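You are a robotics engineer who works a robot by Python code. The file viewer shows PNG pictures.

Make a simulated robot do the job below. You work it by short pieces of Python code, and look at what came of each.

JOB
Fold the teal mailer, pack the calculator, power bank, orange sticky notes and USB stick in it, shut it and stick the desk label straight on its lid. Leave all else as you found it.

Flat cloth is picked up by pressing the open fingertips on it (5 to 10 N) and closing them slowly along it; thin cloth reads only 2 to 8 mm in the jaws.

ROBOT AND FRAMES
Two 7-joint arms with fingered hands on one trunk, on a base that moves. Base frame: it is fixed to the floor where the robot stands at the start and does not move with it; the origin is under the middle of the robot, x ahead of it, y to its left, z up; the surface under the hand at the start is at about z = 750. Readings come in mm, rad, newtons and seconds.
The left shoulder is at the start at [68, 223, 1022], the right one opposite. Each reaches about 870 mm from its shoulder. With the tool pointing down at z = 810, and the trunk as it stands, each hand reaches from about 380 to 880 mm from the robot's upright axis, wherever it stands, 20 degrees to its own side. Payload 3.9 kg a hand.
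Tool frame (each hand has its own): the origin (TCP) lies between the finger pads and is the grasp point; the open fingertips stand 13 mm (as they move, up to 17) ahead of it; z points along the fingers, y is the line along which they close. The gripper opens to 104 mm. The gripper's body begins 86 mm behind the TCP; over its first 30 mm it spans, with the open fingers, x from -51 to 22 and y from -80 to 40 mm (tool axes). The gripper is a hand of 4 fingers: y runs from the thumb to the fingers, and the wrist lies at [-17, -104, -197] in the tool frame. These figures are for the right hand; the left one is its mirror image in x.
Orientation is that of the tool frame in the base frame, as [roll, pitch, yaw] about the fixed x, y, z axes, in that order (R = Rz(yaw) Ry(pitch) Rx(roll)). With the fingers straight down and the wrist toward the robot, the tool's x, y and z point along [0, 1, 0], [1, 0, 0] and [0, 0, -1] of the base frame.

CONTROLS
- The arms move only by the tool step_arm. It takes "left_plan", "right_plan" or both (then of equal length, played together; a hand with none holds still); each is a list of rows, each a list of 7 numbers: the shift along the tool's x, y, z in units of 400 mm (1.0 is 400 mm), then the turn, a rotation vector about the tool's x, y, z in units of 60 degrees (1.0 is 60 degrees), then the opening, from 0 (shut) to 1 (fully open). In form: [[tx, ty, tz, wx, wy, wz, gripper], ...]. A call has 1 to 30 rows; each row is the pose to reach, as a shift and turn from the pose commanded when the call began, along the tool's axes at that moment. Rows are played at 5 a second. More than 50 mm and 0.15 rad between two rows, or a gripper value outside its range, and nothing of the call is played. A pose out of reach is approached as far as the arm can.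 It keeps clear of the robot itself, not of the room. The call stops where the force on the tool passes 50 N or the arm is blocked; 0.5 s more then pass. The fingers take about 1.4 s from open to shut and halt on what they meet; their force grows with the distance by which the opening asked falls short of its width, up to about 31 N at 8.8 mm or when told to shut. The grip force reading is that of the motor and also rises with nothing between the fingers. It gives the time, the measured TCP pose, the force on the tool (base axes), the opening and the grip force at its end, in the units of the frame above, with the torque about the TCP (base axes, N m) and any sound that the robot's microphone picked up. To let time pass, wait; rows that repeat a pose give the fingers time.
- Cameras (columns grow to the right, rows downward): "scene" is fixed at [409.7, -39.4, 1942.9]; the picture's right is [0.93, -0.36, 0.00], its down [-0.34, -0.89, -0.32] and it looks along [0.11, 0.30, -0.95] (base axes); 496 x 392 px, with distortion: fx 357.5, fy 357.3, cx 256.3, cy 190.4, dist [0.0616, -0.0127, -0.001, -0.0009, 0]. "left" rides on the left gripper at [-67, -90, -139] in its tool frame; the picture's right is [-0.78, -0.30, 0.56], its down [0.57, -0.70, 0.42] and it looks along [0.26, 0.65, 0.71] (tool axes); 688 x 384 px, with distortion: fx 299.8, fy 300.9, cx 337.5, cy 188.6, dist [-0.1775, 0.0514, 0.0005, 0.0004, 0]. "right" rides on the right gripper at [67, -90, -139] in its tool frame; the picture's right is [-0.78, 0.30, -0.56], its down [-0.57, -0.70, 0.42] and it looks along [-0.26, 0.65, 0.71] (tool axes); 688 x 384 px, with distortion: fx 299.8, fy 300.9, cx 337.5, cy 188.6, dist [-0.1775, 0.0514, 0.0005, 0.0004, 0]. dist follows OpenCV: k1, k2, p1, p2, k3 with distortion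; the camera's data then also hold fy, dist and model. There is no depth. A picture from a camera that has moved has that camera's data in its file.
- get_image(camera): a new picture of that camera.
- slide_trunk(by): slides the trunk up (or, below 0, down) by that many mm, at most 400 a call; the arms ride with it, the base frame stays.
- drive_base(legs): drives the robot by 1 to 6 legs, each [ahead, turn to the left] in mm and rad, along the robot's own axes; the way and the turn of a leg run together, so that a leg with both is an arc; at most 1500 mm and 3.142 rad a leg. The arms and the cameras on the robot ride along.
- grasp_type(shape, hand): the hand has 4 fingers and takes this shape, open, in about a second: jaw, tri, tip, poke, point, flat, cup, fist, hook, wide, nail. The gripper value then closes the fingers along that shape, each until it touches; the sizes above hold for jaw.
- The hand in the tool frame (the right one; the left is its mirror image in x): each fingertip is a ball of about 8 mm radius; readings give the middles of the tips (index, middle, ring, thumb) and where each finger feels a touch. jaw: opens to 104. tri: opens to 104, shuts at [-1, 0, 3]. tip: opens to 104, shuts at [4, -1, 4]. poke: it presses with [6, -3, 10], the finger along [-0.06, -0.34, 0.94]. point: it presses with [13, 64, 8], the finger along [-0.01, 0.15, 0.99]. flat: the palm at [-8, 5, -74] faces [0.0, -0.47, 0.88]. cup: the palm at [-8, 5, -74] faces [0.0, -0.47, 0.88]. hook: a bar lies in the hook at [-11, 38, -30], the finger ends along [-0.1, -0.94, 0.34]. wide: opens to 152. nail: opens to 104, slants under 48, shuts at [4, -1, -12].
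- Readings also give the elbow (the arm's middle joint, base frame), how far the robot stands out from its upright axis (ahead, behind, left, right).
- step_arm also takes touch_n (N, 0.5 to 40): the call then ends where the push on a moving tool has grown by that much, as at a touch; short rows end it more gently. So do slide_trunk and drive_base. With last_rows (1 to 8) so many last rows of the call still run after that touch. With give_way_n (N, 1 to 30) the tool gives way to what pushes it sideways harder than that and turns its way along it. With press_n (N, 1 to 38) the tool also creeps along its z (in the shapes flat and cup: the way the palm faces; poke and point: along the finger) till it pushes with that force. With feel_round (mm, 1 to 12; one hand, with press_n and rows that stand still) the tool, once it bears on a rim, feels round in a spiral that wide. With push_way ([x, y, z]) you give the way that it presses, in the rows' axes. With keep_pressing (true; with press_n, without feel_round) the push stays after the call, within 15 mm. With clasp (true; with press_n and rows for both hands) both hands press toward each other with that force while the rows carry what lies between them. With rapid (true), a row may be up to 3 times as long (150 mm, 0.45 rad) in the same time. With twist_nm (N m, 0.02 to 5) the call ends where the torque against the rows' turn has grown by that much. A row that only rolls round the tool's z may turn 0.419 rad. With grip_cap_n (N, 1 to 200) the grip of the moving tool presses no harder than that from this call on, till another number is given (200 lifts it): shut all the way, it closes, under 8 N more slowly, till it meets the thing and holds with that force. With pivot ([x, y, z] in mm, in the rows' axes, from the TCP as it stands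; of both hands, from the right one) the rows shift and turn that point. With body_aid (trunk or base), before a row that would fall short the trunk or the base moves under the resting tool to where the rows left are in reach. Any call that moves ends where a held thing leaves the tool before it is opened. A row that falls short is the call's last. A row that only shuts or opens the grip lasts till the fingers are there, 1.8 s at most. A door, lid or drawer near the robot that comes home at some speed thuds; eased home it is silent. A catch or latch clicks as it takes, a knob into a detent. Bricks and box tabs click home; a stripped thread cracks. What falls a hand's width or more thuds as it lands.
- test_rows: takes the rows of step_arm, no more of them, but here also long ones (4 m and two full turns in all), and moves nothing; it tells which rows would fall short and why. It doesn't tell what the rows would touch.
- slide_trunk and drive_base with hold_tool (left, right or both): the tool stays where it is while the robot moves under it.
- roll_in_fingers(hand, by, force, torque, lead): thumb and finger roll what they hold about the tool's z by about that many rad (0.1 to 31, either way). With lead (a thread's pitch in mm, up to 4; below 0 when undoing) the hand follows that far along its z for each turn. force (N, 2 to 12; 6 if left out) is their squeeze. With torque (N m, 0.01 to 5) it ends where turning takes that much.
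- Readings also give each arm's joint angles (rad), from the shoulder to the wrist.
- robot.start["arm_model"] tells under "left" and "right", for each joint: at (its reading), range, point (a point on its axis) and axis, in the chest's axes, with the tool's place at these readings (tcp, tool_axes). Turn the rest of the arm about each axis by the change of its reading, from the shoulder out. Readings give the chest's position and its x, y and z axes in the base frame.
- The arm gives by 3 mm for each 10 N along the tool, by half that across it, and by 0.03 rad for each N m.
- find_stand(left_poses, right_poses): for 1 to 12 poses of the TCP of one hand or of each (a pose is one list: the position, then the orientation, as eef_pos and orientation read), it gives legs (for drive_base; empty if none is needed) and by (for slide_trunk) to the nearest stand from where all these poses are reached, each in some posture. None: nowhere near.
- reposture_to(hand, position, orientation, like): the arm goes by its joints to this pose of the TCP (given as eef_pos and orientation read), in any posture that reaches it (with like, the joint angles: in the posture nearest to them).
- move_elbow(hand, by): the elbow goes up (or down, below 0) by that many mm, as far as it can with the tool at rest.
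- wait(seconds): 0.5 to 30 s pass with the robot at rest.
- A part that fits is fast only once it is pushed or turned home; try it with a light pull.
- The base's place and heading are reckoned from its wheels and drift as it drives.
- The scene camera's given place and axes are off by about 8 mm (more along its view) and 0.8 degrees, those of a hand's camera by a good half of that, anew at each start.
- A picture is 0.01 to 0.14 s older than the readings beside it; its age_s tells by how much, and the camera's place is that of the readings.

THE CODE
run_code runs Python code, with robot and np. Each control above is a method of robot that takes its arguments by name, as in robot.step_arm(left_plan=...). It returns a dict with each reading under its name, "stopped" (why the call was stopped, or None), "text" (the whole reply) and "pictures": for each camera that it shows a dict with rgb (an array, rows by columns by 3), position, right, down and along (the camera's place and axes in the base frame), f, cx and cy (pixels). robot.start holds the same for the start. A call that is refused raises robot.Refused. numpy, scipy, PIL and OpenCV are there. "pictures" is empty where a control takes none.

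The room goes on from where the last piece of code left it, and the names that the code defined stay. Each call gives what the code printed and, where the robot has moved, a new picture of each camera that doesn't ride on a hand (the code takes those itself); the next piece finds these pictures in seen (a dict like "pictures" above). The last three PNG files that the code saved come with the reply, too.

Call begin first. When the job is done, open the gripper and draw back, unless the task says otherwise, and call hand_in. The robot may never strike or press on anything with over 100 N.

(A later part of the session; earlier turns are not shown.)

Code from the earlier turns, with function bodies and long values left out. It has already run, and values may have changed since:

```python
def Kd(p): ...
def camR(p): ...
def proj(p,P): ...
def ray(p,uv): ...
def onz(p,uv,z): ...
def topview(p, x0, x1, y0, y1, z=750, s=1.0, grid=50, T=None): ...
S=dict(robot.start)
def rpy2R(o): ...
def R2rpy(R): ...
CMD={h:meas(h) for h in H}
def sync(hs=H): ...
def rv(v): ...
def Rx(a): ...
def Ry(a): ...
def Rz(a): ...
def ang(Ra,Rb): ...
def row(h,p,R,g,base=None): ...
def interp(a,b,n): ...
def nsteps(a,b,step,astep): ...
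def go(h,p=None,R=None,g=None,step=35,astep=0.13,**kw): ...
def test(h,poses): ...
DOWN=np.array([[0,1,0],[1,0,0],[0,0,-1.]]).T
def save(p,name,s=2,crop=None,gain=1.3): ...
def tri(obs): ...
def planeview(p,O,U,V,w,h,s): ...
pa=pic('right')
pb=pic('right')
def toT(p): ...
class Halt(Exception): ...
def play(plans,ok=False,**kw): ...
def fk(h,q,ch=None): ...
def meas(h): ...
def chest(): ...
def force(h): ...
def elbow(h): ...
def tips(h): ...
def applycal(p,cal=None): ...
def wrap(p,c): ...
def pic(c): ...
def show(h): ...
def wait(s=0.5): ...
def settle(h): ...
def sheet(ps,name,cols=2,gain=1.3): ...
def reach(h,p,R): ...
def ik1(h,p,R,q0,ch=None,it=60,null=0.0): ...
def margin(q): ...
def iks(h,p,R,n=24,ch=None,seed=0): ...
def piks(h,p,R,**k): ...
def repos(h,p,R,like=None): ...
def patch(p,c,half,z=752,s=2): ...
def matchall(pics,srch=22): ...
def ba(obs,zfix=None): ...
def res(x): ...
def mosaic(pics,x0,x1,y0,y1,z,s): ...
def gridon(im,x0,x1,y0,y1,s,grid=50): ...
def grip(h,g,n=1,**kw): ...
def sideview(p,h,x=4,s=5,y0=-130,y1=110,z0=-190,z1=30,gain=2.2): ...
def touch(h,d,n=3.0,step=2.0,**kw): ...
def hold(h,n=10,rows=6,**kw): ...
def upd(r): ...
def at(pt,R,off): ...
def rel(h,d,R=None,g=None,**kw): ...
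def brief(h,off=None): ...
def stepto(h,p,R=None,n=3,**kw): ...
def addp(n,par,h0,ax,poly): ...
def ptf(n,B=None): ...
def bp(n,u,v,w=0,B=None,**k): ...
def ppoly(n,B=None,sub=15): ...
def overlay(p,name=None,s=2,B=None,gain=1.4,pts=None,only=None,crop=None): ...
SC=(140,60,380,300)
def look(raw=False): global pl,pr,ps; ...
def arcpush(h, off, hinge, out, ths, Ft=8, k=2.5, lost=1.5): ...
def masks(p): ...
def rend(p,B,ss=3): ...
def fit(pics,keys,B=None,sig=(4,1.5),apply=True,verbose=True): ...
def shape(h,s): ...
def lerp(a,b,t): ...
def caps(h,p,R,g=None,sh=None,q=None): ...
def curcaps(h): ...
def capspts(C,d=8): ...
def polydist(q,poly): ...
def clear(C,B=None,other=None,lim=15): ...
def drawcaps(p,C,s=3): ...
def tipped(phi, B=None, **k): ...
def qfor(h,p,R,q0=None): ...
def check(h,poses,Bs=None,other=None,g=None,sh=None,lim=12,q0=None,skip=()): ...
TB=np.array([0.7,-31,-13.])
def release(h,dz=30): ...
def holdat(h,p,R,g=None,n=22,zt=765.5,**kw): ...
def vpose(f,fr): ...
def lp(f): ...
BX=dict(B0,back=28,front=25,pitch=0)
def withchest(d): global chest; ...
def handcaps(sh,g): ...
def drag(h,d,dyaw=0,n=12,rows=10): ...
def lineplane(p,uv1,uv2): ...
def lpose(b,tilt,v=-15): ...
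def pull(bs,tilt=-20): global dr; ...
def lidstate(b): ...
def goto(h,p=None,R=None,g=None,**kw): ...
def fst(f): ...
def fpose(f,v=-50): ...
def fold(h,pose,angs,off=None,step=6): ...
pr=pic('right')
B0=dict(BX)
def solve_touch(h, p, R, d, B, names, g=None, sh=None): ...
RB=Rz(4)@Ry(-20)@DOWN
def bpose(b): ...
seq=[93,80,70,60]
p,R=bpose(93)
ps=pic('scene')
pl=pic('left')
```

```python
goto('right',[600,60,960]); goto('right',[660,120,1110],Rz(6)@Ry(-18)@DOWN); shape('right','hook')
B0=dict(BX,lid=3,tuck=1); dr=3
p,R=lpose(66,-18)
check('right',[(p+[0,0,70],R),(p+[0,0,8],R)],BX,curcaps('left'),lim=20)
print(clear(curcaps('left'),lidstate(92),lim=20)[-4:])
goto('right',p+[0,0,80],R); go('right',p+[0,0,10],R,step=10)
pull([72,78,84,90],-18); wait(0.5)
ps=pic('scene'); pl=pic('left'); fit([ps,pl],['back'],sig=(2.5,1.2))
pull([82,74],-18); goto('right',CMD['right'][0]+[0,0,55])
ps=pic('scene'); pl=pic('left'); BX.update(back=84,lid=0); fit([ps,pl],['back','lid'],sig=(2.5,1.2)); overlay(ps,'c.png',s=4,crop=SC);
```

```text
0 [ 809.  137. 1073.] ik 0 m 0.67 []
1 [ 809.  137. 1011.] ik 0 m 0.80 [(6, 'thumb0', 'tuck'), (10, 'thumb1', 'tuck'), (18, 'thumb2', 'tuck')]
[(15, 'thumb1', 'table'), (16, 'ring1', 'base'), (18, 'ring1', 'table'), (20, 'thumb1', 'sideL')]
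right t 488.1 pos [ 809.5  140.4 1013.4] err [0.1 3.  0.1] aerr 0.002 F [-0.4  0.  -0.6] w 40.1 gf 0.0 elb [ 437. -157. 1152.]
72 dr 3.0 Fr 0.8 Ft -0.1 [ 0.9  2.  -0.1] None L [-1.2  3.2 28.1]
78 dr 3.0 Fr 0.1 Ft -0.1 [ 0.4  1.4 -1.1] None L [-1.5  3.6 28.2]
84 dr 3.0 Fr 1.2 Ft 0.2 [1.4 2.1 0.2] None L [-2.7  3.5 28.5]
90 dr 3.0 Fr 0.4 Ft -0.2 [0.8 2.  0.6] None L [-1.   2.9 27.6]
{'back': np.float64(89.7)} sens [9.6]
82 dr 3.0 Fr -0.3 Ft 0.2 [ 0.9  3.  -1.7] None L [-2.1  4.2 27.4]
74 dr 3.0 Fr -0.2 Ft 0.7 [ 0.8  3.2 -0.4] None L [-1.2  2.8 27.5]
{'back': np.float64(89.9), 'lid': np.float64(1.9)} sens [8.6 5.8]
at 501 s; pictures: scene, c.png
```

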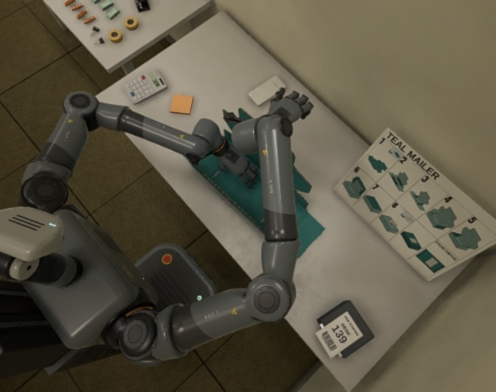

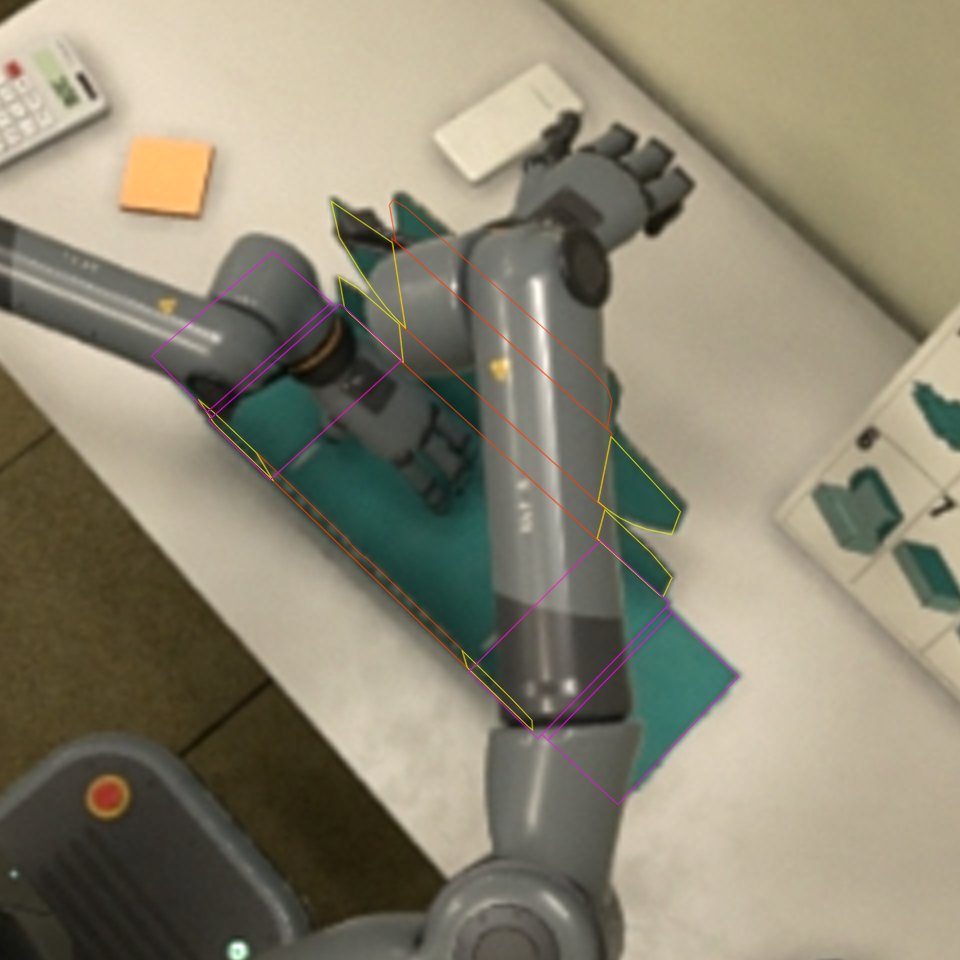

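```python
goto('right',[620,-40,1100]); 
B0=dict(BX)
PT={'right':np.array([12,63,5.]),'left':np.array([-12,63,5.])}
SG={'right':-1,'left':1}; SN={'right':'R','left':'L'}
def ori(h,yaw,tilt,roll=0):
    # yaw>0 turns the fingers toward the middle; tilt>0 leans the fingers forward; mirrored for the left hand
    m=-SG[h]; return Rz(BX['yaw']+m*yaw)@Ry(-tilt)@Rx(m*roll)@DOWN
def earpt(h,fb,phi,r=62,ht=28,B=None):
    n='ear'+fb+SN[h]; B=dict(B or B0,**{n:phi})
    return bp(n,(81.5+ht)*(1 if fb=='B' else -1),SG[h]*(122+r),-11,B=B),B
def score(h,p,R,B,sh,skip,other=None,g=1):
    c=[c for c in clear(caps(h,p,R,g,sh),B,other,lim=40) if (c[1],c[2]) not in skip]
    return c[0] if c else (40,)
def searchear(h,fb,B=None,other=None):
    res=[]
    n='ear'+fb+SN[h]; skip=[('index2',n),('index1',n)]
    for tilt in (0,15,30):
        tab={}
        for yaw in range(0,181,15):
            tab[yaw]=[]
            for phi in (0,30,60,90,118):
                c,Bx=earpt(h,fb,phi,B=B); R=ori(h,yaw,tilt); tab[yaw].append(score(h,at(c,R,PT[h]),R,Bx,'point',skip,other)[0])
        print(fb,'tilt',tilt); 
        for y,v in tab.items(): print('   ',y,v)
searchear('right','F',other=curcaps('left')); searchear('right','B',other=curcaps('left'))
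```

```text
F tilt 0
    0 [7, 6, 3, -6, -10]
    15 [7, 7, 5, 1, -12]
    30 [6, 7, 7, 4, -4]
    45 [4, 7, 8, 6, 3]
    60 [2, 6, 8, 8, 5]
    75 [-1, 4, 8, 9, 8]
    90 [-4, 2, 7, 9, 9]
    105 [-7, -1, 5, 9, 10]
    120 [-9, -4, 3, 6, -21]
    135 [-11, -6, 0, -18, -30]
    150 [-9, -9, -19, -16, -16]
    165 [-27, -42, -22, -16, -17]
    180 [-36, -47, -26, -15, -14]
F tilt 15
    0 [16, 13, 7, -6, -11]
    15 [15, 15, 11, 3, -11]
    30 [13, 16, 14, 8, -4]
    45 [10, 15, 16, 12, 5]
    60 [6, 13, 17, 15, 10]
    75 [2, 10, 16, 17, 14]
    90 [-3, 7, 14, 18, 17]
    105 [-7, 2, 11, 17, 18]
    120 [-9, -2, 7, 13, 2]
    135 [-5, -6, 3, -8, -15]
    150 [-2, -8, -2, -17, -16]
    165 [-29, -12, -16, -17, -17]
    180 [-41, -20, -15, -17, -15]
F tilt 30
    0 [17, 19, 11, -6, -10]
    15 [17, 19, 16, 5, -11]
    30 [17, 19, 19, 12, -5]
    45 [16, 19, 19, 17, 6]
    60 [11, 19, 19, 20, 13]
    75 [7, 16, 19, 20, 19]
    90 [2, 12, 19, 20, 20]
    105 [-1, 7, 17, 20, 20]
    120 [-2, 3, 13, 8, -1]
    135 [0, 0, 8, -7, -9]
    150 [4, -2, -6, -17, -17]
    165 [-8, -11, -14, -17, -16]
    180 [-24, -15, -16, -17, -16]
B tilt 0
    0 [-10, -11, -7, -2, 4]
    15 [-10, -9, -4, 1, 6]
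    30 [-11, -7, -2, 4, 8]
    45 [-9, -4, 1, 6, 9]
    60 [-7, -2, 4, 8, 10]
    75 [-4, 1, 6, 9, 7]
    90 [-2, 4, 8, -1, -4]
    105 [1, 6, 2, -11, -17]
    120 [4, 8, -8, -16, -16]
    135 [6, 9, -10, -17, -16]
    150 [8, 8, -16, -17, -17]
    165 [9, 2, -16, -17, -17]
    180 [9, -4, -16, -15, -14]
B tilt 15
    0 [-2, -4, -10, -6, -6]
    15 [-2, -7, -6, -1, 0]
    30 [-4, -10, -1, 8, 11]
    45 [-7, -6, 4, 12, 17]
    60 [-10, -1, 8, 15, 18]
    75 [-6, 4, 12, 17, 15]
    90 [-1, 8, 15, 16, -2]
    105 [4, 12, 17, 1, -17]
    120 [8, 15, 16, -10, -15]
    135 [-17, 11, 9, -12, -15]
    150 [-41, -12, 1, -16, -17]
    165 [-40, -21, -6, -17, -17]
    180 [-22, 0, -11, -16, -14]
B tilt 30
    0 [-4, -6, -15, -17, -15]
    15 [5, -2, -10, -17, -15]
    30 [2, -3, 3, -10, -11]
    45 [-2, -1, 8, 16, 9]
    60 [-3, 3, 13, 16, 16]
    75 [-1, 8, 16, 16, 16]
    90 [3, 13, 16, 16, 16]
    105 [8, 15, 16, 16, 3]
    120 [-32, -4, 16, 14, -10]
    135 [-47, -45, -21, -7, -11]
    150 [-31, -40, -48, -35, -32]
    165 [-17, -35, -25, -11, -11]
    180 [18, -5, -21, -10, -11]
at 505 s; pictures: scene
```

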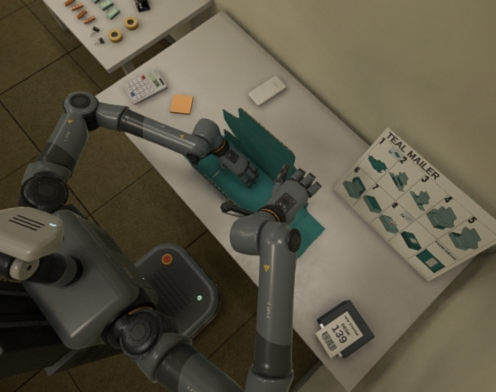

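```python
_clear=clear
def clear(C,B=None,other=None,lim=15):
    out=_clear(C,B,other,lim); P,r,n=capspts(C)
    d=np.linalg.norm(np.maximum(0,np.maximum([450,-475,700]-P,P-[620,-325,850])),axis=1)-r
    if d.min()<lim: out=sorted(out+[(round(float(d.min())),n[int(d.argmin())],'dispenser')])
    return out
def earpose(h,fb,phi,B=None,**k):
    c,Bx=earpt(h,fb,phi,B=B,**k)
    R=ori(h,55+20*phi/118,28) if fb=='F' else ori(h,100-25*phi/118,28)
    return at(c,R,PT[h]),R
for fb,phi in [('F',0),('F',118),('B',0),('B',118)]:
    p,R=earpose('right',fb,phi); print(fb,phi,p); piks('right',p,R)
print(S['right_joint angles'])
```

```text
F 0 [531.211 -94.842 754.503]
[-0.22  1.46 -0.45  1.9  -0.27  0.57  1.18] m 0.61 elb [ 148. -353. 1020.] wr [ 450. -261.  879.]
[ 0.52  1.76 -1.36  2.08  0.45  0.52  0.59] m 0.44 elb [ 199. -350. 1106.] wr [ 450. -261.  879.]
[-0.27  0.6   0.24  2.14  1.59 -1.2  -0.96] m 0.38 elb [ 102. -235.  834.] wr [ 451. -262.  879.]
[ 1.36  1.73 -1.97  1.93 -2.82 -0.58 -2.18] m 0.04 elb [ 237. -337. 1141.] wr [ 451. -262.  879.]
[-1.13  2.39  0.18  2.06  1.17  0.8   0.18] m 0.02 elb [ 280. -287. 1186.] wr [ 450. -261.  879.]
F 118 [616.432 -12.085 759.449]
[ 0.87  1.31 -1.44  1.56 -0.11  0.79  1.12] m 0.95 elb [ 307. -314. 1034.] wr [ 598. -196.  884.]
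[ 0.23  0.67 -0.09  1.74  1.72 -1.31 -1.08] m 0.70 elb [ 249. -238.  853.] wr [ 598. -196.  884.]
[ 1.66  1.15 -2.26  1.47 -2.64 -0.89 -2.19] m 0.22 elb [ 382. -248. 1148.] wr [ 598. -196.  884.]
B 0 [762.997 -79.405 755.312]
B 118 [661.675  -8.947 755.479]
[ 0.93  1.17 -1.45  1.34 -0.13  0.87  1.16] m 1.11 elb [ 339. -289. 1017.] wr [ 643. -193.  880.]
[ 0.39  0.62 -0.12  1.54  1.69 -1.34 -1.14] m 0.67 elb [ 292. -218.  860.] wr [ 643. -193.  880.]
[ 1.62  1.   -2.26  1.24 -2.6  -0.97 -2.14] m 0.26 elb [ 408. -219. 1131.] wr [ 643. -193.  880.]
[ 1.64 -0.1   2.51  1.52  2.21  1.91  0.54] m 0.05 elb [ 442.   36. 1055.] wr [ 643. -193.  880.]
[1.614, 1.726, -1.089, 2.042, -1.686, 1.08, -2.388]
at 505 s; pictures: none, as the robot has not moved
```

```python
goto('right',[540,-170,1060],Rz(0)@Ry(-10)@DOWN); shape('right','point')
Rr=ori('right',55,28)
o=piks('right',[560,-130,960],Rr)
q,e=qfor('right',np.array([560,-130,960.]),Rr,[0.5,1.6,-1.36,2.0,0.3,0.6,0.7]); print(q,e)
```

```text
[-0.38  1.54  0.27  1.85 -0.53  0.89  1.83] m 0.66 elb [ 140. -356. 1062.] wr [ 479. -297. 1084.]
[ 0.97  2.08 -1.39  2.05  0.1   0.77  1.32] m 0.47 elb [ 147. -333. 1181.] wr [ 479. -297. 1085.]
[-0.03  0.96  0.49  2.15  1.89 -1.3  -0.58] m 0.36 elb [ 172. -311.  912.] wr [ 479. -297. 1085.]
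[ 2.29  0.31  2.41  1.81 -1.39 -1.87 -2.34] m 0.14 elb [ 395.  -23. 1271.] wr [ 479. -297. 1084.]
[-0.12  2.43 -0.24  1.85 -2.52 -0.93 -1.87] m 0.13 elb [ 196. -260. 1277.] wr [ 479. -297. 1085.]
[2.44 0.47 2.53 2.18 1.53 1.67 0.44] m 0.03 elb [ 361.  -55. 1312.] wr [ 479. -297. 1085.]
[ 0.688  2.106 -1.126  2.055  0.192  0.771  1.257] 4.869248303866753e-06
at 511 s; pictures: scene
```

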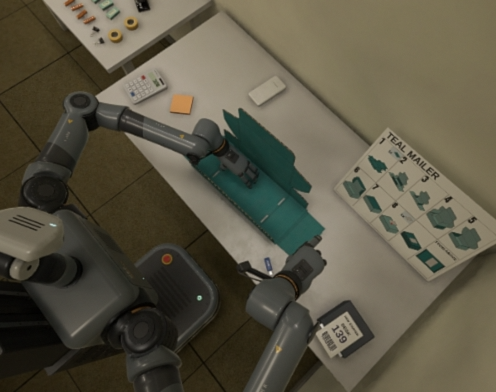

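```python
def jpath(h,q1,other=None,B=None):
    q0=np.array(S[h+'_joint angles']); worst=[]
    for t in np.linspace(0,1,13):
        q=q0+(q1-q0)*t; P,R,_,_=fk(h,q); c=clear(caps(h,P,R,q=q),B,other,lim=80)
        if c: worst.append(c[0])
    return sorted(worst)[:3]
w=jpath('right',q,curcaps('left')); print(w)
if not w or w[0][0]>30:
    repos('right',[560,-130,960],Rr,q)
    p,R=earpose('right','F',0)
    check('right',[(p+[-22,-8,80],R),(p+[-22,-8,0],R)]+[earpose('right','F',f) for f in (0,30,60,90,118)],[B0,B0]+[earpt('right','F',f)[1] for f in (0,30,60,90,118)],curcaps('left'),lim=20)
look()
```

```text
[]
right t 517.6 pos [ 559.6 -130.2  959.8] err [-0.4 -0.2 -0.2] aerr 0.003 F [ 0.2  0.2 -0.6] w 96.0 gf 0.1 elb [ 154. -327. 1195.]
  q [0.672, 2.107, -1.114, 2.058, 0.197, 0.768, 1.251]
0 [ 509. -103.  835.] ik 0 m 0.26 []
1 [ 509. -103.  755.] ik 0 m 0.38 [(16, 'j7', 'dispenser'), (19, 'thumb1', 'table')]
2 [531. -95. 755.] ik 0 m 0.44 [(0, 'index2', 'earFR'), (4, 'index1', 'earFR'), (12, 'index0', 'earFR'), (14, 'j7', 'dispenser'), (19, 'thumb1', 'table')]
3 [568. -91. 757.] ik 0 m 0.66 [(0, 'index2', 'earFR'), (6, 'index1', 'earFR'), (10, 'fore', 'dispenser'), (19, 'index0', 'earFR')]
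4 [599. -72. 759.] ik 0 m 0.82 [(0, 'index2', 'earFR'), (8, 'index1', 'earFR'), (9, 'fore', 'dispenser')]
5 [616. -42. 760.] ik 0 m 0.93 [(0, 'index2', 'earFR'), (8, 'index1', 'earFR')]
6 [616. -12. 759.] ik 0 m 0.97 [(0, 'index2', 'earFR'), (6, 'index1', 'earFR'), (18, 'index0', 'earFR')]
at 518 s; pictures: scene, a.png, b.png, c.png
```

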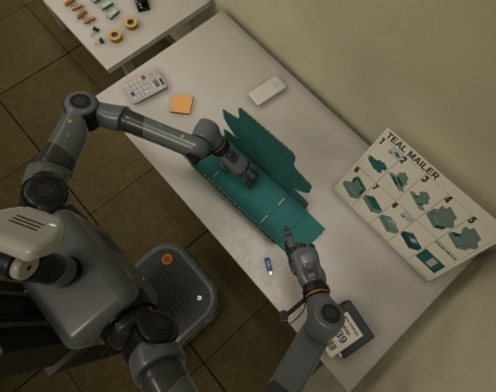

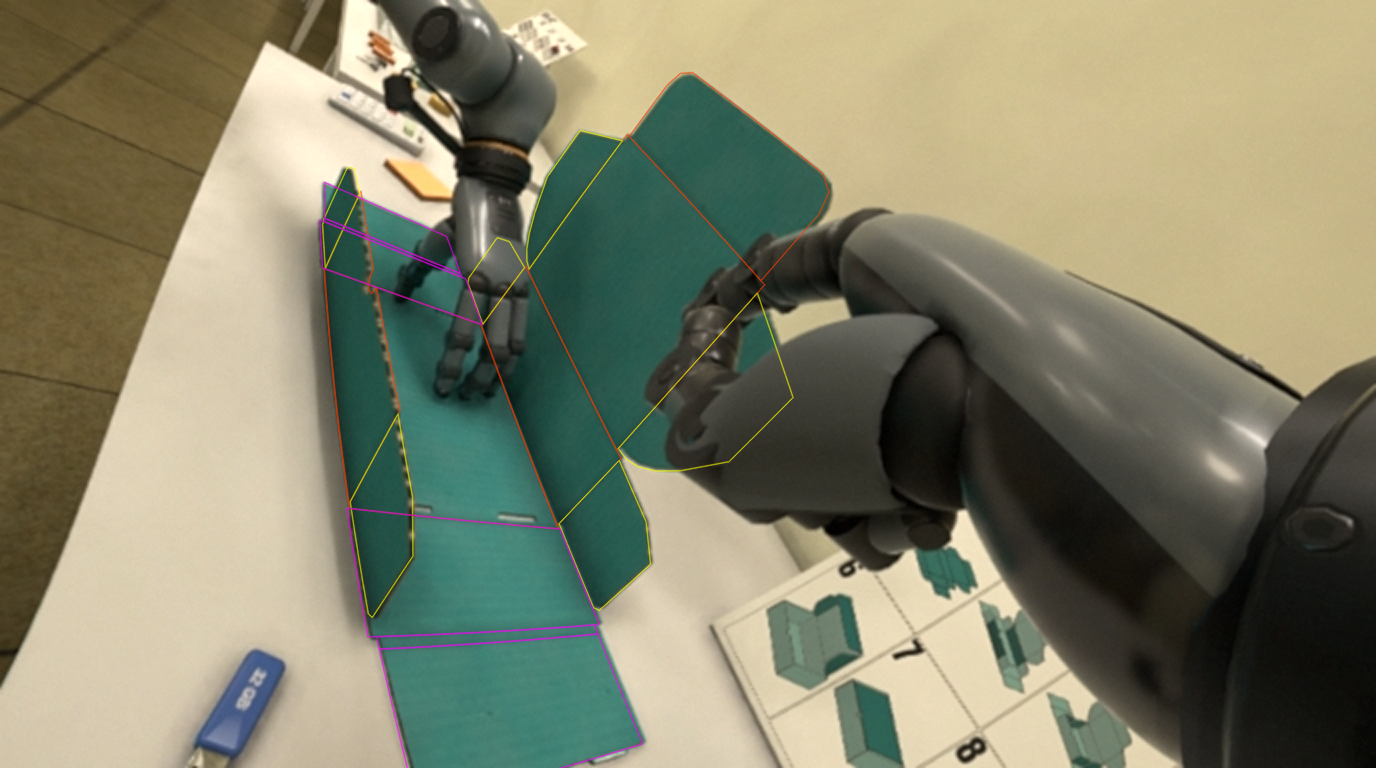

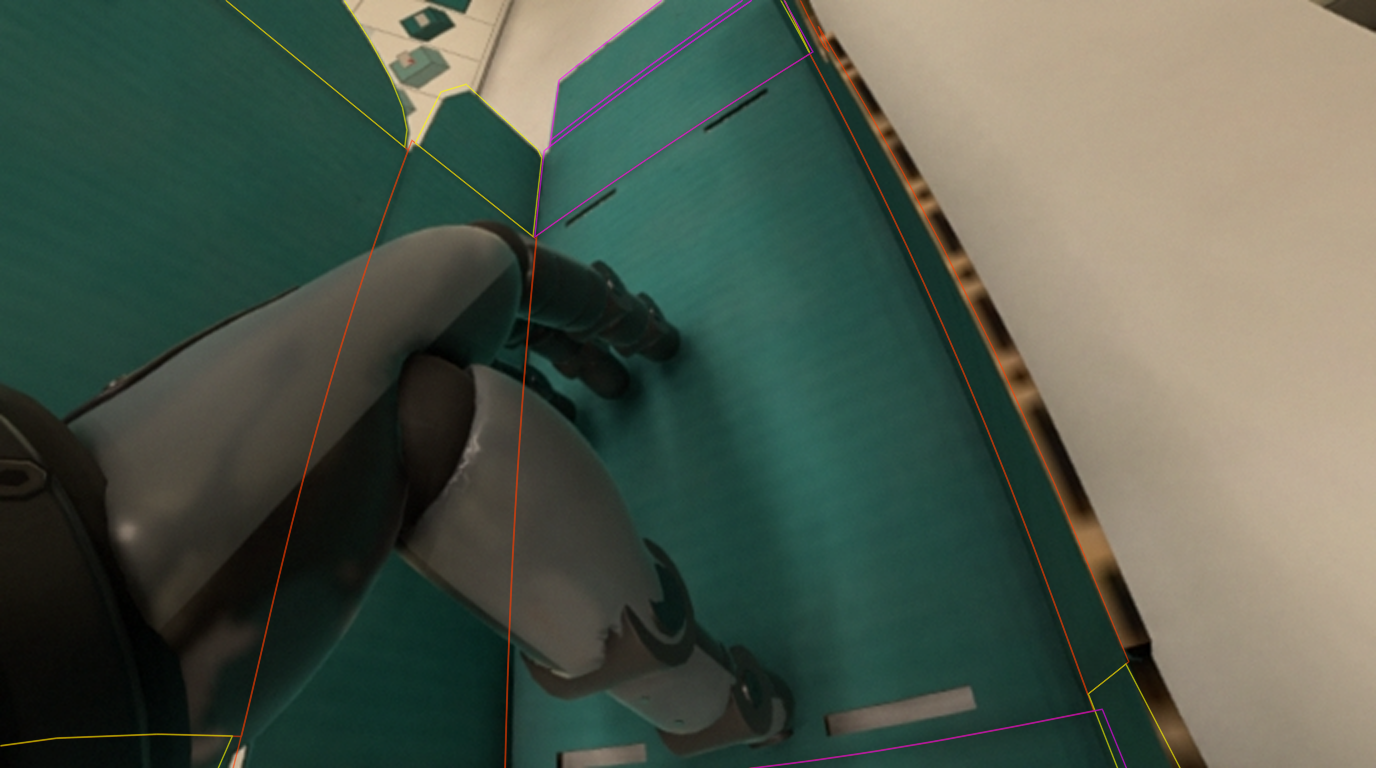

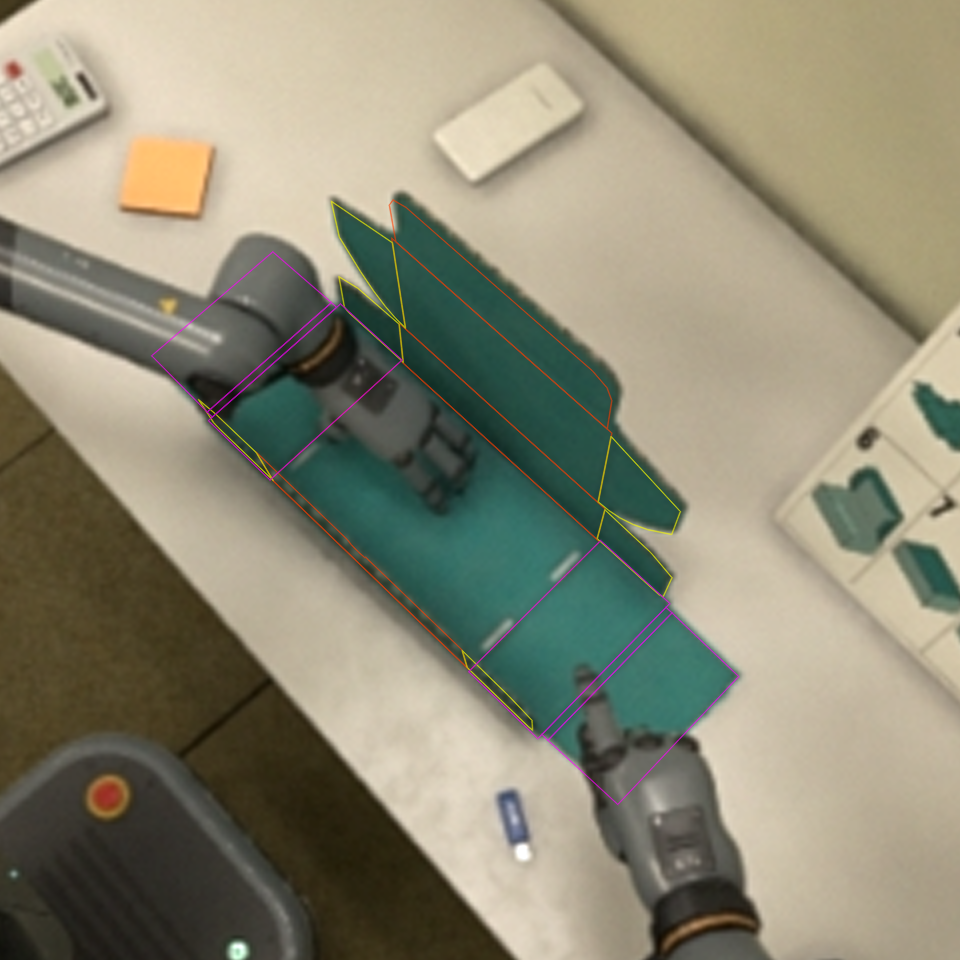

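```python
qb=wrap(pb,'right'); qa=wrap(pa,'right')
print(tri([(qb,(363/2,547/2)),(ps,(1045/3,902/3))]),tri([(qb,(546/2,697/2)),(ps,(1123/3,1008/3))]),tri([(qb,(361/2,614/2)),(ps,(1040/3,934/3))]))
def earpose(h,fb,phi,B=None,**k):
    c,Bx=earpt(h,fb,phi,B=B,**k)
    R=ori(h,50+25*phi/118,17) if fb=='F' else ori(h,105-30*phi/118,22)
    return at(c,R,PT[h]),R
fit([ps,pr,pl],['x','y','yaw','back','lid'],sig=(2.5,1.2)); B0=dict(BX)
p,R=earpose('right','F',0)
check('right',[(p+[-18,-5,80],R),(p+[-18,-5,0],R)]+[earpose('right','F',f) for f in (0,30,60,90,118)],[B0,B0]+[earpt('right','F',f)[1] for f in (0,30,60,90,118)],curcaps('left'),lim=25)
```

```text
(array([ 600.945, -334.931,  839.018]), [4.2, 4.2]) (array([ 597.94 , -460.501,  797.922]), [2.8, 2.8]) (array([ 576.475, -351.69 ,  834.064]), [5.4, 5.4])
{'x': np.float64(633.0), 'y': np.float64(152.0), 'yaw': np.float64(4.3), 'back': np.float64(91.9), 'lid': np.float64(-2.6)} sens [10.9  3.2  7.7 13.2  9.4]
0 [ 508. -101.  846.] ik 0 m 0.21 []
1 [ 508. -101.  766.] ik 0 m 0.27 [(18, 'index2', 'earFR'), (21, 'index1', 'earFR'), (21, 'index2', 'table')]
2 [526. -96. 766.] ik 0 m 0.34 [(0, 'index2', 'earFR'), (3, 'index1', 'earFR'), (10, 'index0', 'earFR'), (21, 'index2', 'sideR'), (21, 'index2', 'table'), (22, 'middle0', 'earFR'), (22, 'middle1', 'earFR')]
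3 [565. -93. 768.] ik 0 m 0.59 [(0, 'index2', 'earFR'), (5, 'index1', 'earFR'), (15, 'index0', 'earFR'), (21, 'index2', 'sideR'), (23, 'index2', 'table'), (24, 'j6', 'dispenser')]
4 [597. -74. 770.] ik 0 m 0.78 [(0, 'index2', 'earFR'), (6, 'index1', 'earFR'), (18, 'index0', 'earFR'), (23, 'index2', 'sideR')]
5 [615. -45. 771.] ik 0 m 0.90 [(0, 'index2', 'earFR'), (6, 'index1', 'earFR'), (18, 'index0', 'earFR'), (24, 'index2', 'sideR'), (25, 'index2', 'base')]
6 [617. -15. 771.] ik 0 m 0.95 [(0, 'index2', 'earFR'), (5, 'index1', 'earFR'), (14, 'index0', 'earFR'), (24, 'index2', 'base'), (24, 'thumb2', 'earFR')]
at 518 s; pictures: none, as the robot has not moved
```

```python
goto('right',p+[-18,-5,80],R); goto('right',p+[-18,-5,0],R,step=15)
fold('right',lambda f:earpose('right','F',f),[0,12,24,36,48,60],PT['right'])
BX['earFR']=58; pr=pic('right'); overlay(pr,'a.png')
fold('right',lambda f:earpose('right','F',f),[72,84,96,108,118],PT['right']); wait(0.5)
BX['earFR']=116; pl=pic('left'); overlay(pl,'b.png')
fold('right',lambda f:earpose('right','F',f),[100,85,70],PT['right']); wait(0.5)
BX['earFR']=86; pl=pic('left'); overlay(pl,'c.png')
```

```text
0    [551.9 -38.9 780. ] F [-0.7  0.2  0.6] tips [13.6, 62.2, -0.3] [19.0, 29.7, -26.1] touch None
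12    [563.9 -38.7 780.7] F [-1.  -0.2 -0.1] tips [12.9, 61.9, -0.2] [19.0, 29.7, -26.1] touch [[8.0, 69.0, 5.8], None, None, None]
24    [577.1 -35.4 782.4] F [-1.5  0.7 -0.7] tips [12.9, 61.9, -0.2] [19.0, 29.7, -26.1] touch [[8.6, 68.4, 6.2], None, None, None]
36    [591.  -31.1 783.7] F [-1.1 -0.   0.6] tips [12.9, 62.9, 0.0] [19.0, 29.7, -26.1] touch [[8.7, 69.6, 5.9], None, None, None]
48    [601.4 -22.6 783.3] F [-1.3  1.1  1.1] tips [12.9, 62.9, 0.0] [19.0, 29.7, -26.1] touch [[8.8, 70.2, 4.5], None, None, None]
60    [610.1 -13.3 784.4] F [-0.3 -0.8 -0.2] tips [12.4, 61.4, 0.1] [19.0, 29.7, -26.1] touch [[9.1, 68.9, 5.4], None, None, None]
72    [616.2  -1.2 784.2] F [-1.2 -0.8  0. ] tips [12.8, 60.8, 0.7] [19.0, 29.7, -26.1] touch [[13.9, 67.8, 7.6], None, None, None]
84    [620.9   9.6 783.7] F [ 0.3 -0.9  0.1] tips [13.0, 62.6, -0.1] [19.0, 29.7, -26.1] touch [[18.1, 69.6, 6.1], None, None, None]
96    [622.2  24.1 784.8] F [-0.6 -1.  -0.3] tips [13.4, 61.3, 0.2] [19.0, 29.7, -26.1] touch [[17.9, 68.0, 6.4], None, None, None]
108    [619.9  37.1 783.7] F [ 0.5 -1.9 -0.9] tips [13.6, 63.7, 0.4] [19.0, 29.7, -26.1] touch [[17.9, 69.4, 5.8], None, None, None]
118    [616.8  47.9 785.4] F [-0.1 -0.6  0.1] tips [13.6, 63.7, 0.4] [19.0, 29.7, -26.1] touch [[17.1, 68.0, 6.2], None, None, None]
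100    [620.5  29.5 784.7] F [-0.2  0.3 -0.3] tips [13.6, 63.7, 0.4] [19.0, 29.7, -26.1] touch None
85    [619.2  12.5 784.5] F [-0.5 -0.2 -0.9] tips [13.6, 63.7, 0.4] [19.0, 29.7, -26.1] touch None
70    [616.2  -5.2 784.2] F [-0.1 -0.5 -0.7] tips [13.6, 63.7, 0.4] [19.0, 29.7, -26.1] touch None
at 545 s; pictures: scene, a.png, b.png, c.png
```

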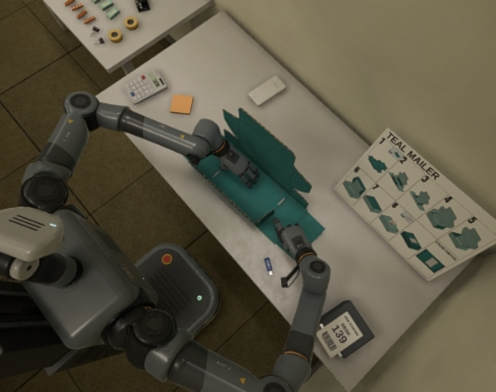

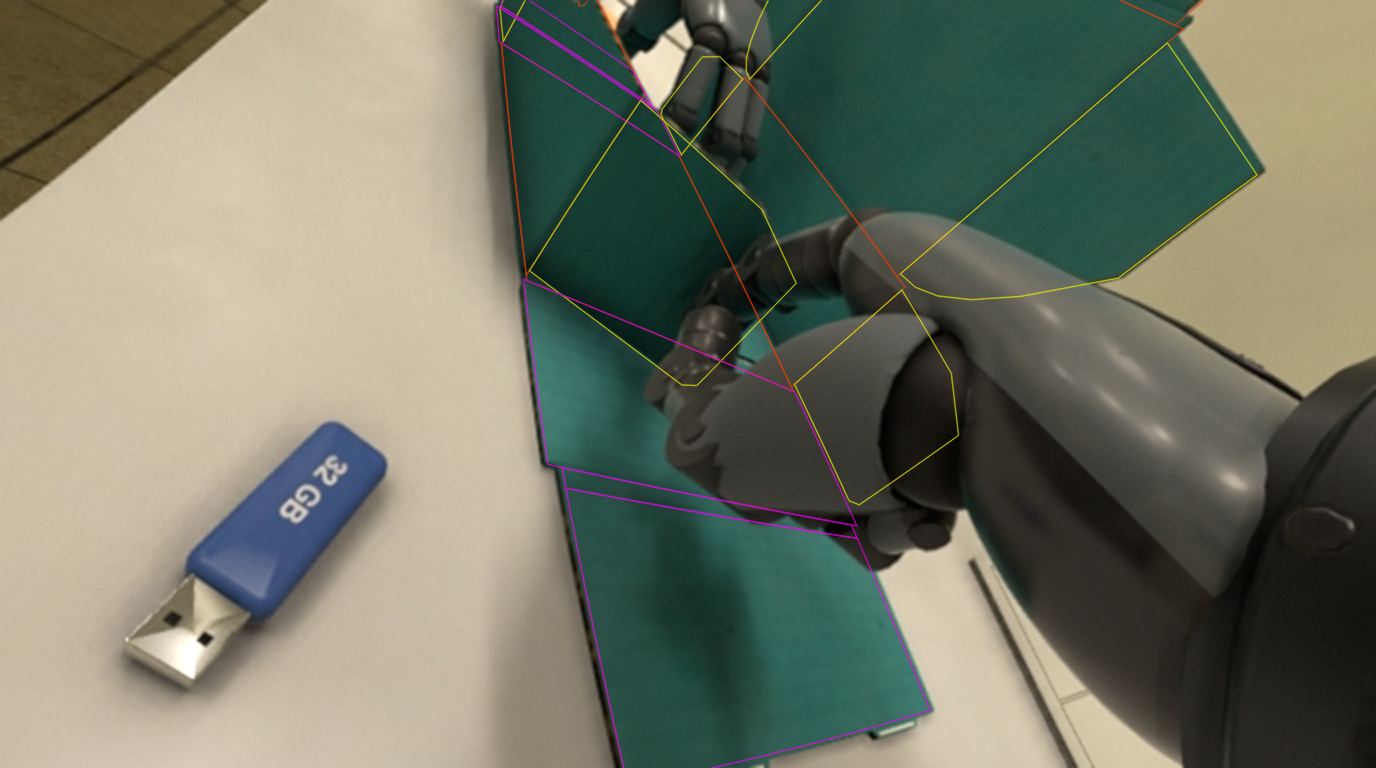

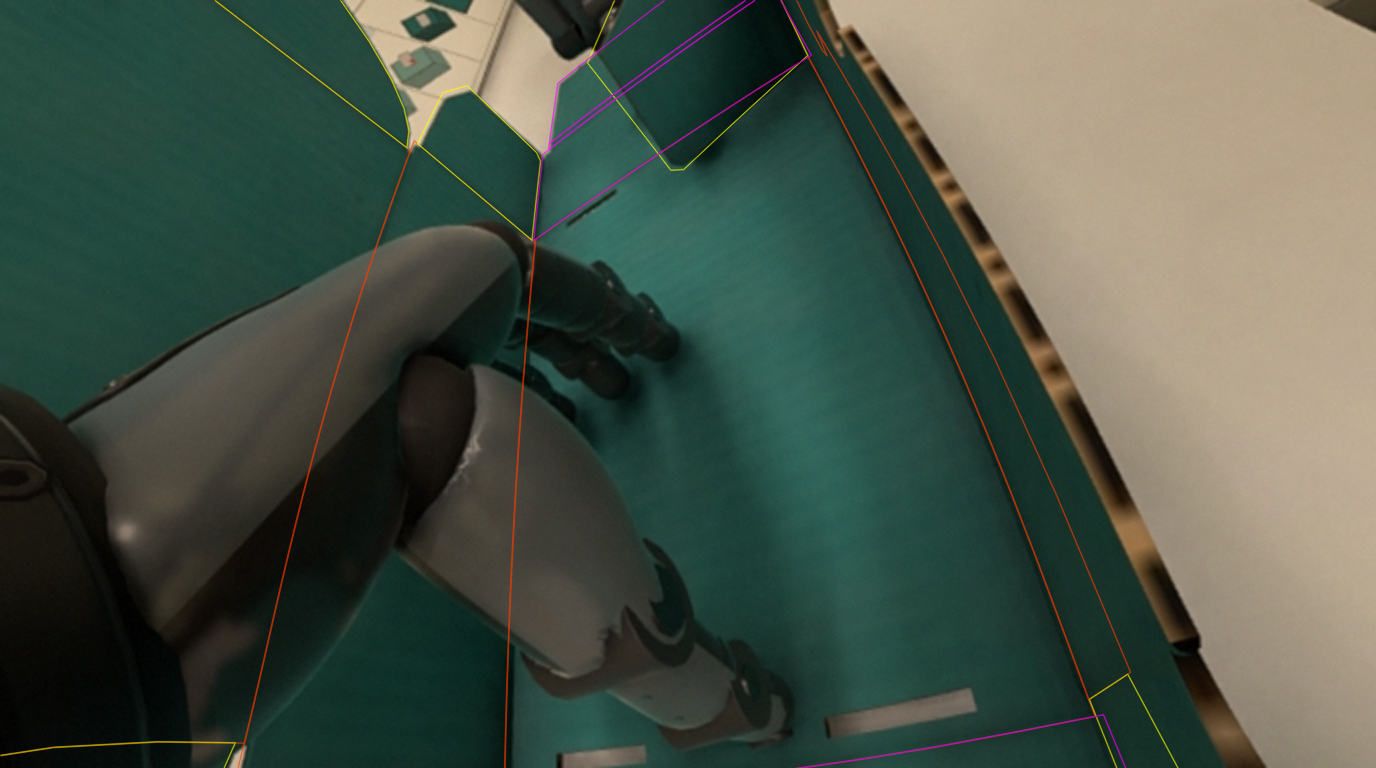

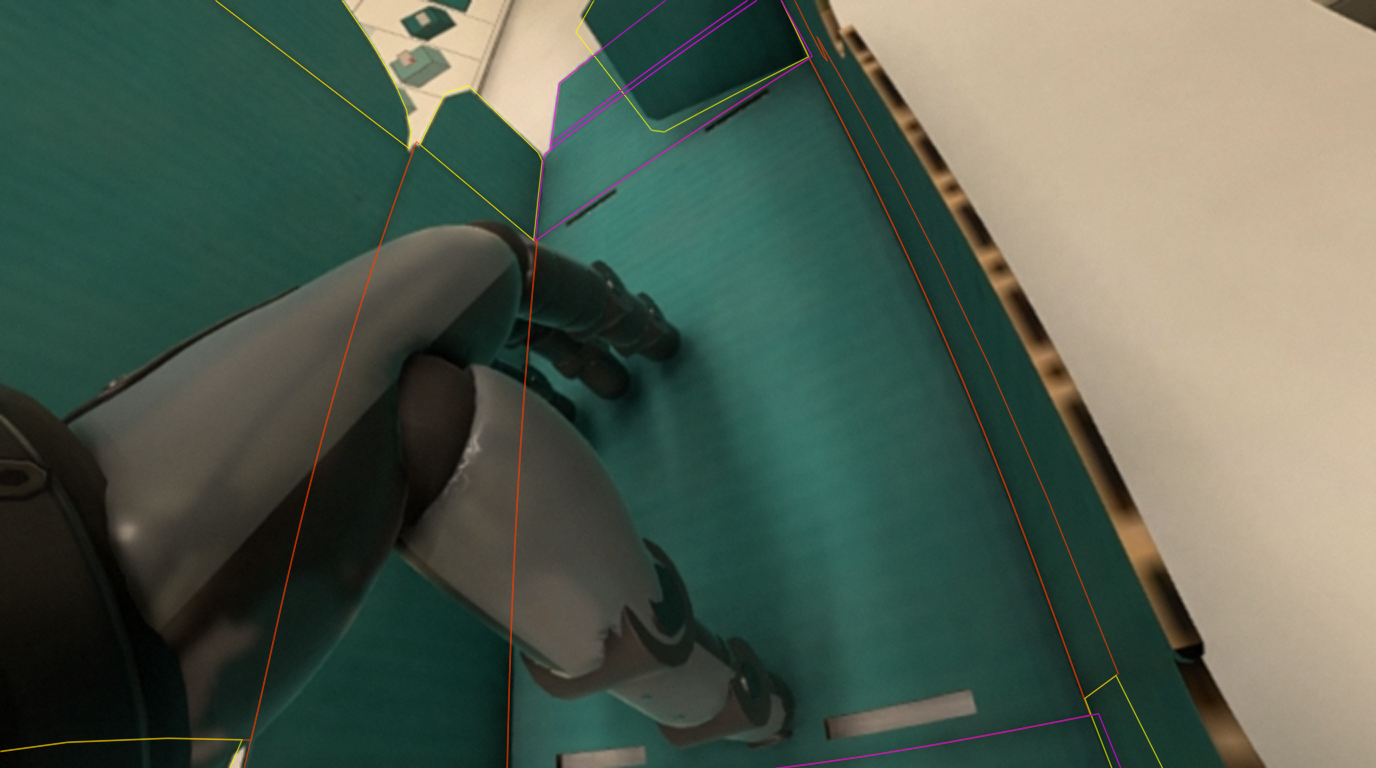

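```python
BX.update(earFR=85,front=82)
go('right',CMD['right'][0]+[0,-35,50],verbose=False); goto('right',[640,-150,880],ori('right',90,22))
r=upd(robot.drive_base(legs=[[110,0]],hold_tool='left')); print(r['stopped'],S['robot x, y, heading']); sync(); show('left'); show('right'); hold('left',25)
ps=pic('scene'); pr=pic('right'); pl=pic('left'); fit([ps],['x','y','yaw'],apply=False); fit([pr,pl],['x','y','yaw','back','lid','front'],sig=(2.5,1.2)); B0=dict(BX)
p,R=earpose('right','B',0)
way=[(p+[20,-60,40],R),(p+[18,-5,0],R)]+[earpose('right','B',f) for f in (0,30,60,90,118)]
check('right',way,[B0,B0]+[earpt('right','B',f)[1] for f in (0,30,60,90,118)],curcaps('left'),lim=25)
print(test('right',way).split('\n')[0]); look()
```

```text
None [122.0, 206.1, 0.376]
left t 553.4 pos [629.4 205.3 762.8] err [0. 0. 0.] aerr 0.000 F [ 2.   3.5 27.7] w 90.5 gf 0.1 elb [ 434.  612. 1021.]
right t 553.4 pos [ 748.2 -150.4  878.6] err [0. 0. 0.] aerr 0.000 F [ 0.2 -0.2 -0.3] w 0.2 gf 0.0 elb [ 439. -303. 1083.]
left t 554.9 pos [629.4 205.2 762.6] err [0. 0. 0.] aerr 0.000 F [ 1.4  2.3 23.4] w 90.6 gf 0.0 elb [ 435.  609. 1022.]
  touch [None, [8.3, 62.1, 12.0], None, [-3.9, -65.1, 9.1]]
{'x': np.float64(633.7), 'y': np.float64(149.3), 'yaw': np.float64(4.4)} sens [2.2 1.4 1.8]
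{'x': np.float64(631.2), 'y': np.float64(149.4), 'yaw': np.float64(4.3), 'back': np.float64(89.8), 'lid': np.float64(0.6), 'front': np.float64(83.7)} sens [10.7  5.2  8.4 13.4  8.9 14.7]
0 [ 789. -140.  801.] ik 51 m 0.00 []
1 [787. -85. 761.] ik 0 m 0.27 [(18, 'index2', 'earBR'), (19, 'index1', 'earBR'), (22, 'index2', 'table'), (24, 'index0', 'earBR'), (24, 'j7', 'stand'), (25, 'thumb1', 'table')]
2 [769. -80. 761.] ik 0 m 0.39 [(0, 'index2', 'earBR'), (1, 'index1', 'earBR'), (6, 'index0', 'earBR'), (18, 'thumb2', 'earBR'), (21, 'index2', 'sideR'), (22, 'index2', 'table'), (25, 'thumb1', 'table')]
3 [729. -83. 762.] ik 0 m 0.65 [(0, 'index2', 'earBR'), (4, 'index1', 'earBR'), (12, 'index0', 'earBR'), (20, 'index2', 'sideR'), (22, 'index2', 'table'), (22, 'thumb1', 'innerR'), (24, 'thumb2', 'innerR')]
4 [693. -69. 762.] ik 0 m 0.89 [(0, 'index2', 'earBR'), (6, 'index1', 'earBR'), (18, 'index0', 'earBR'), (20, 'index2', 'sideR'), (22, 'index2', 'table'), (23, 'fore', 'dispenser'), (23, 'thumb1', 'innerR')]
5 [669. -43. 762.] ik 0 m 0.85 [(0, 'index2', 'earBR'), (7, 'index1', 'earBR'), (17, 'index2', 'earFR'), (18, 'index1', 'earFR'), (20, 'index2', 'sideR'), (21, 'index0', 'earBR'), (21, 'index2', 'base')]
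6 [661. -13. 762.] ik 0 m 0.69 [(0, 'index2', 'earBR'), (7, 'index1', 'earBR'), (7, 'thumb2', 'earFR'), (12, 'thumb1', 'earFR'), (14, 'index0', 'earFR'), (15, 'index1', 'earFR'), (20, 'index2', 'base')]
right hand would fall short: row 1 (row 1: the arm is stretched; short by 9.0 mm and 0.017 rad; another posture of the arm reaches the last pose; with body_aid the robot looks for a place from which the rows are in reach)
at 558 s; pictures: scene, a.png, b.png, c.png
```

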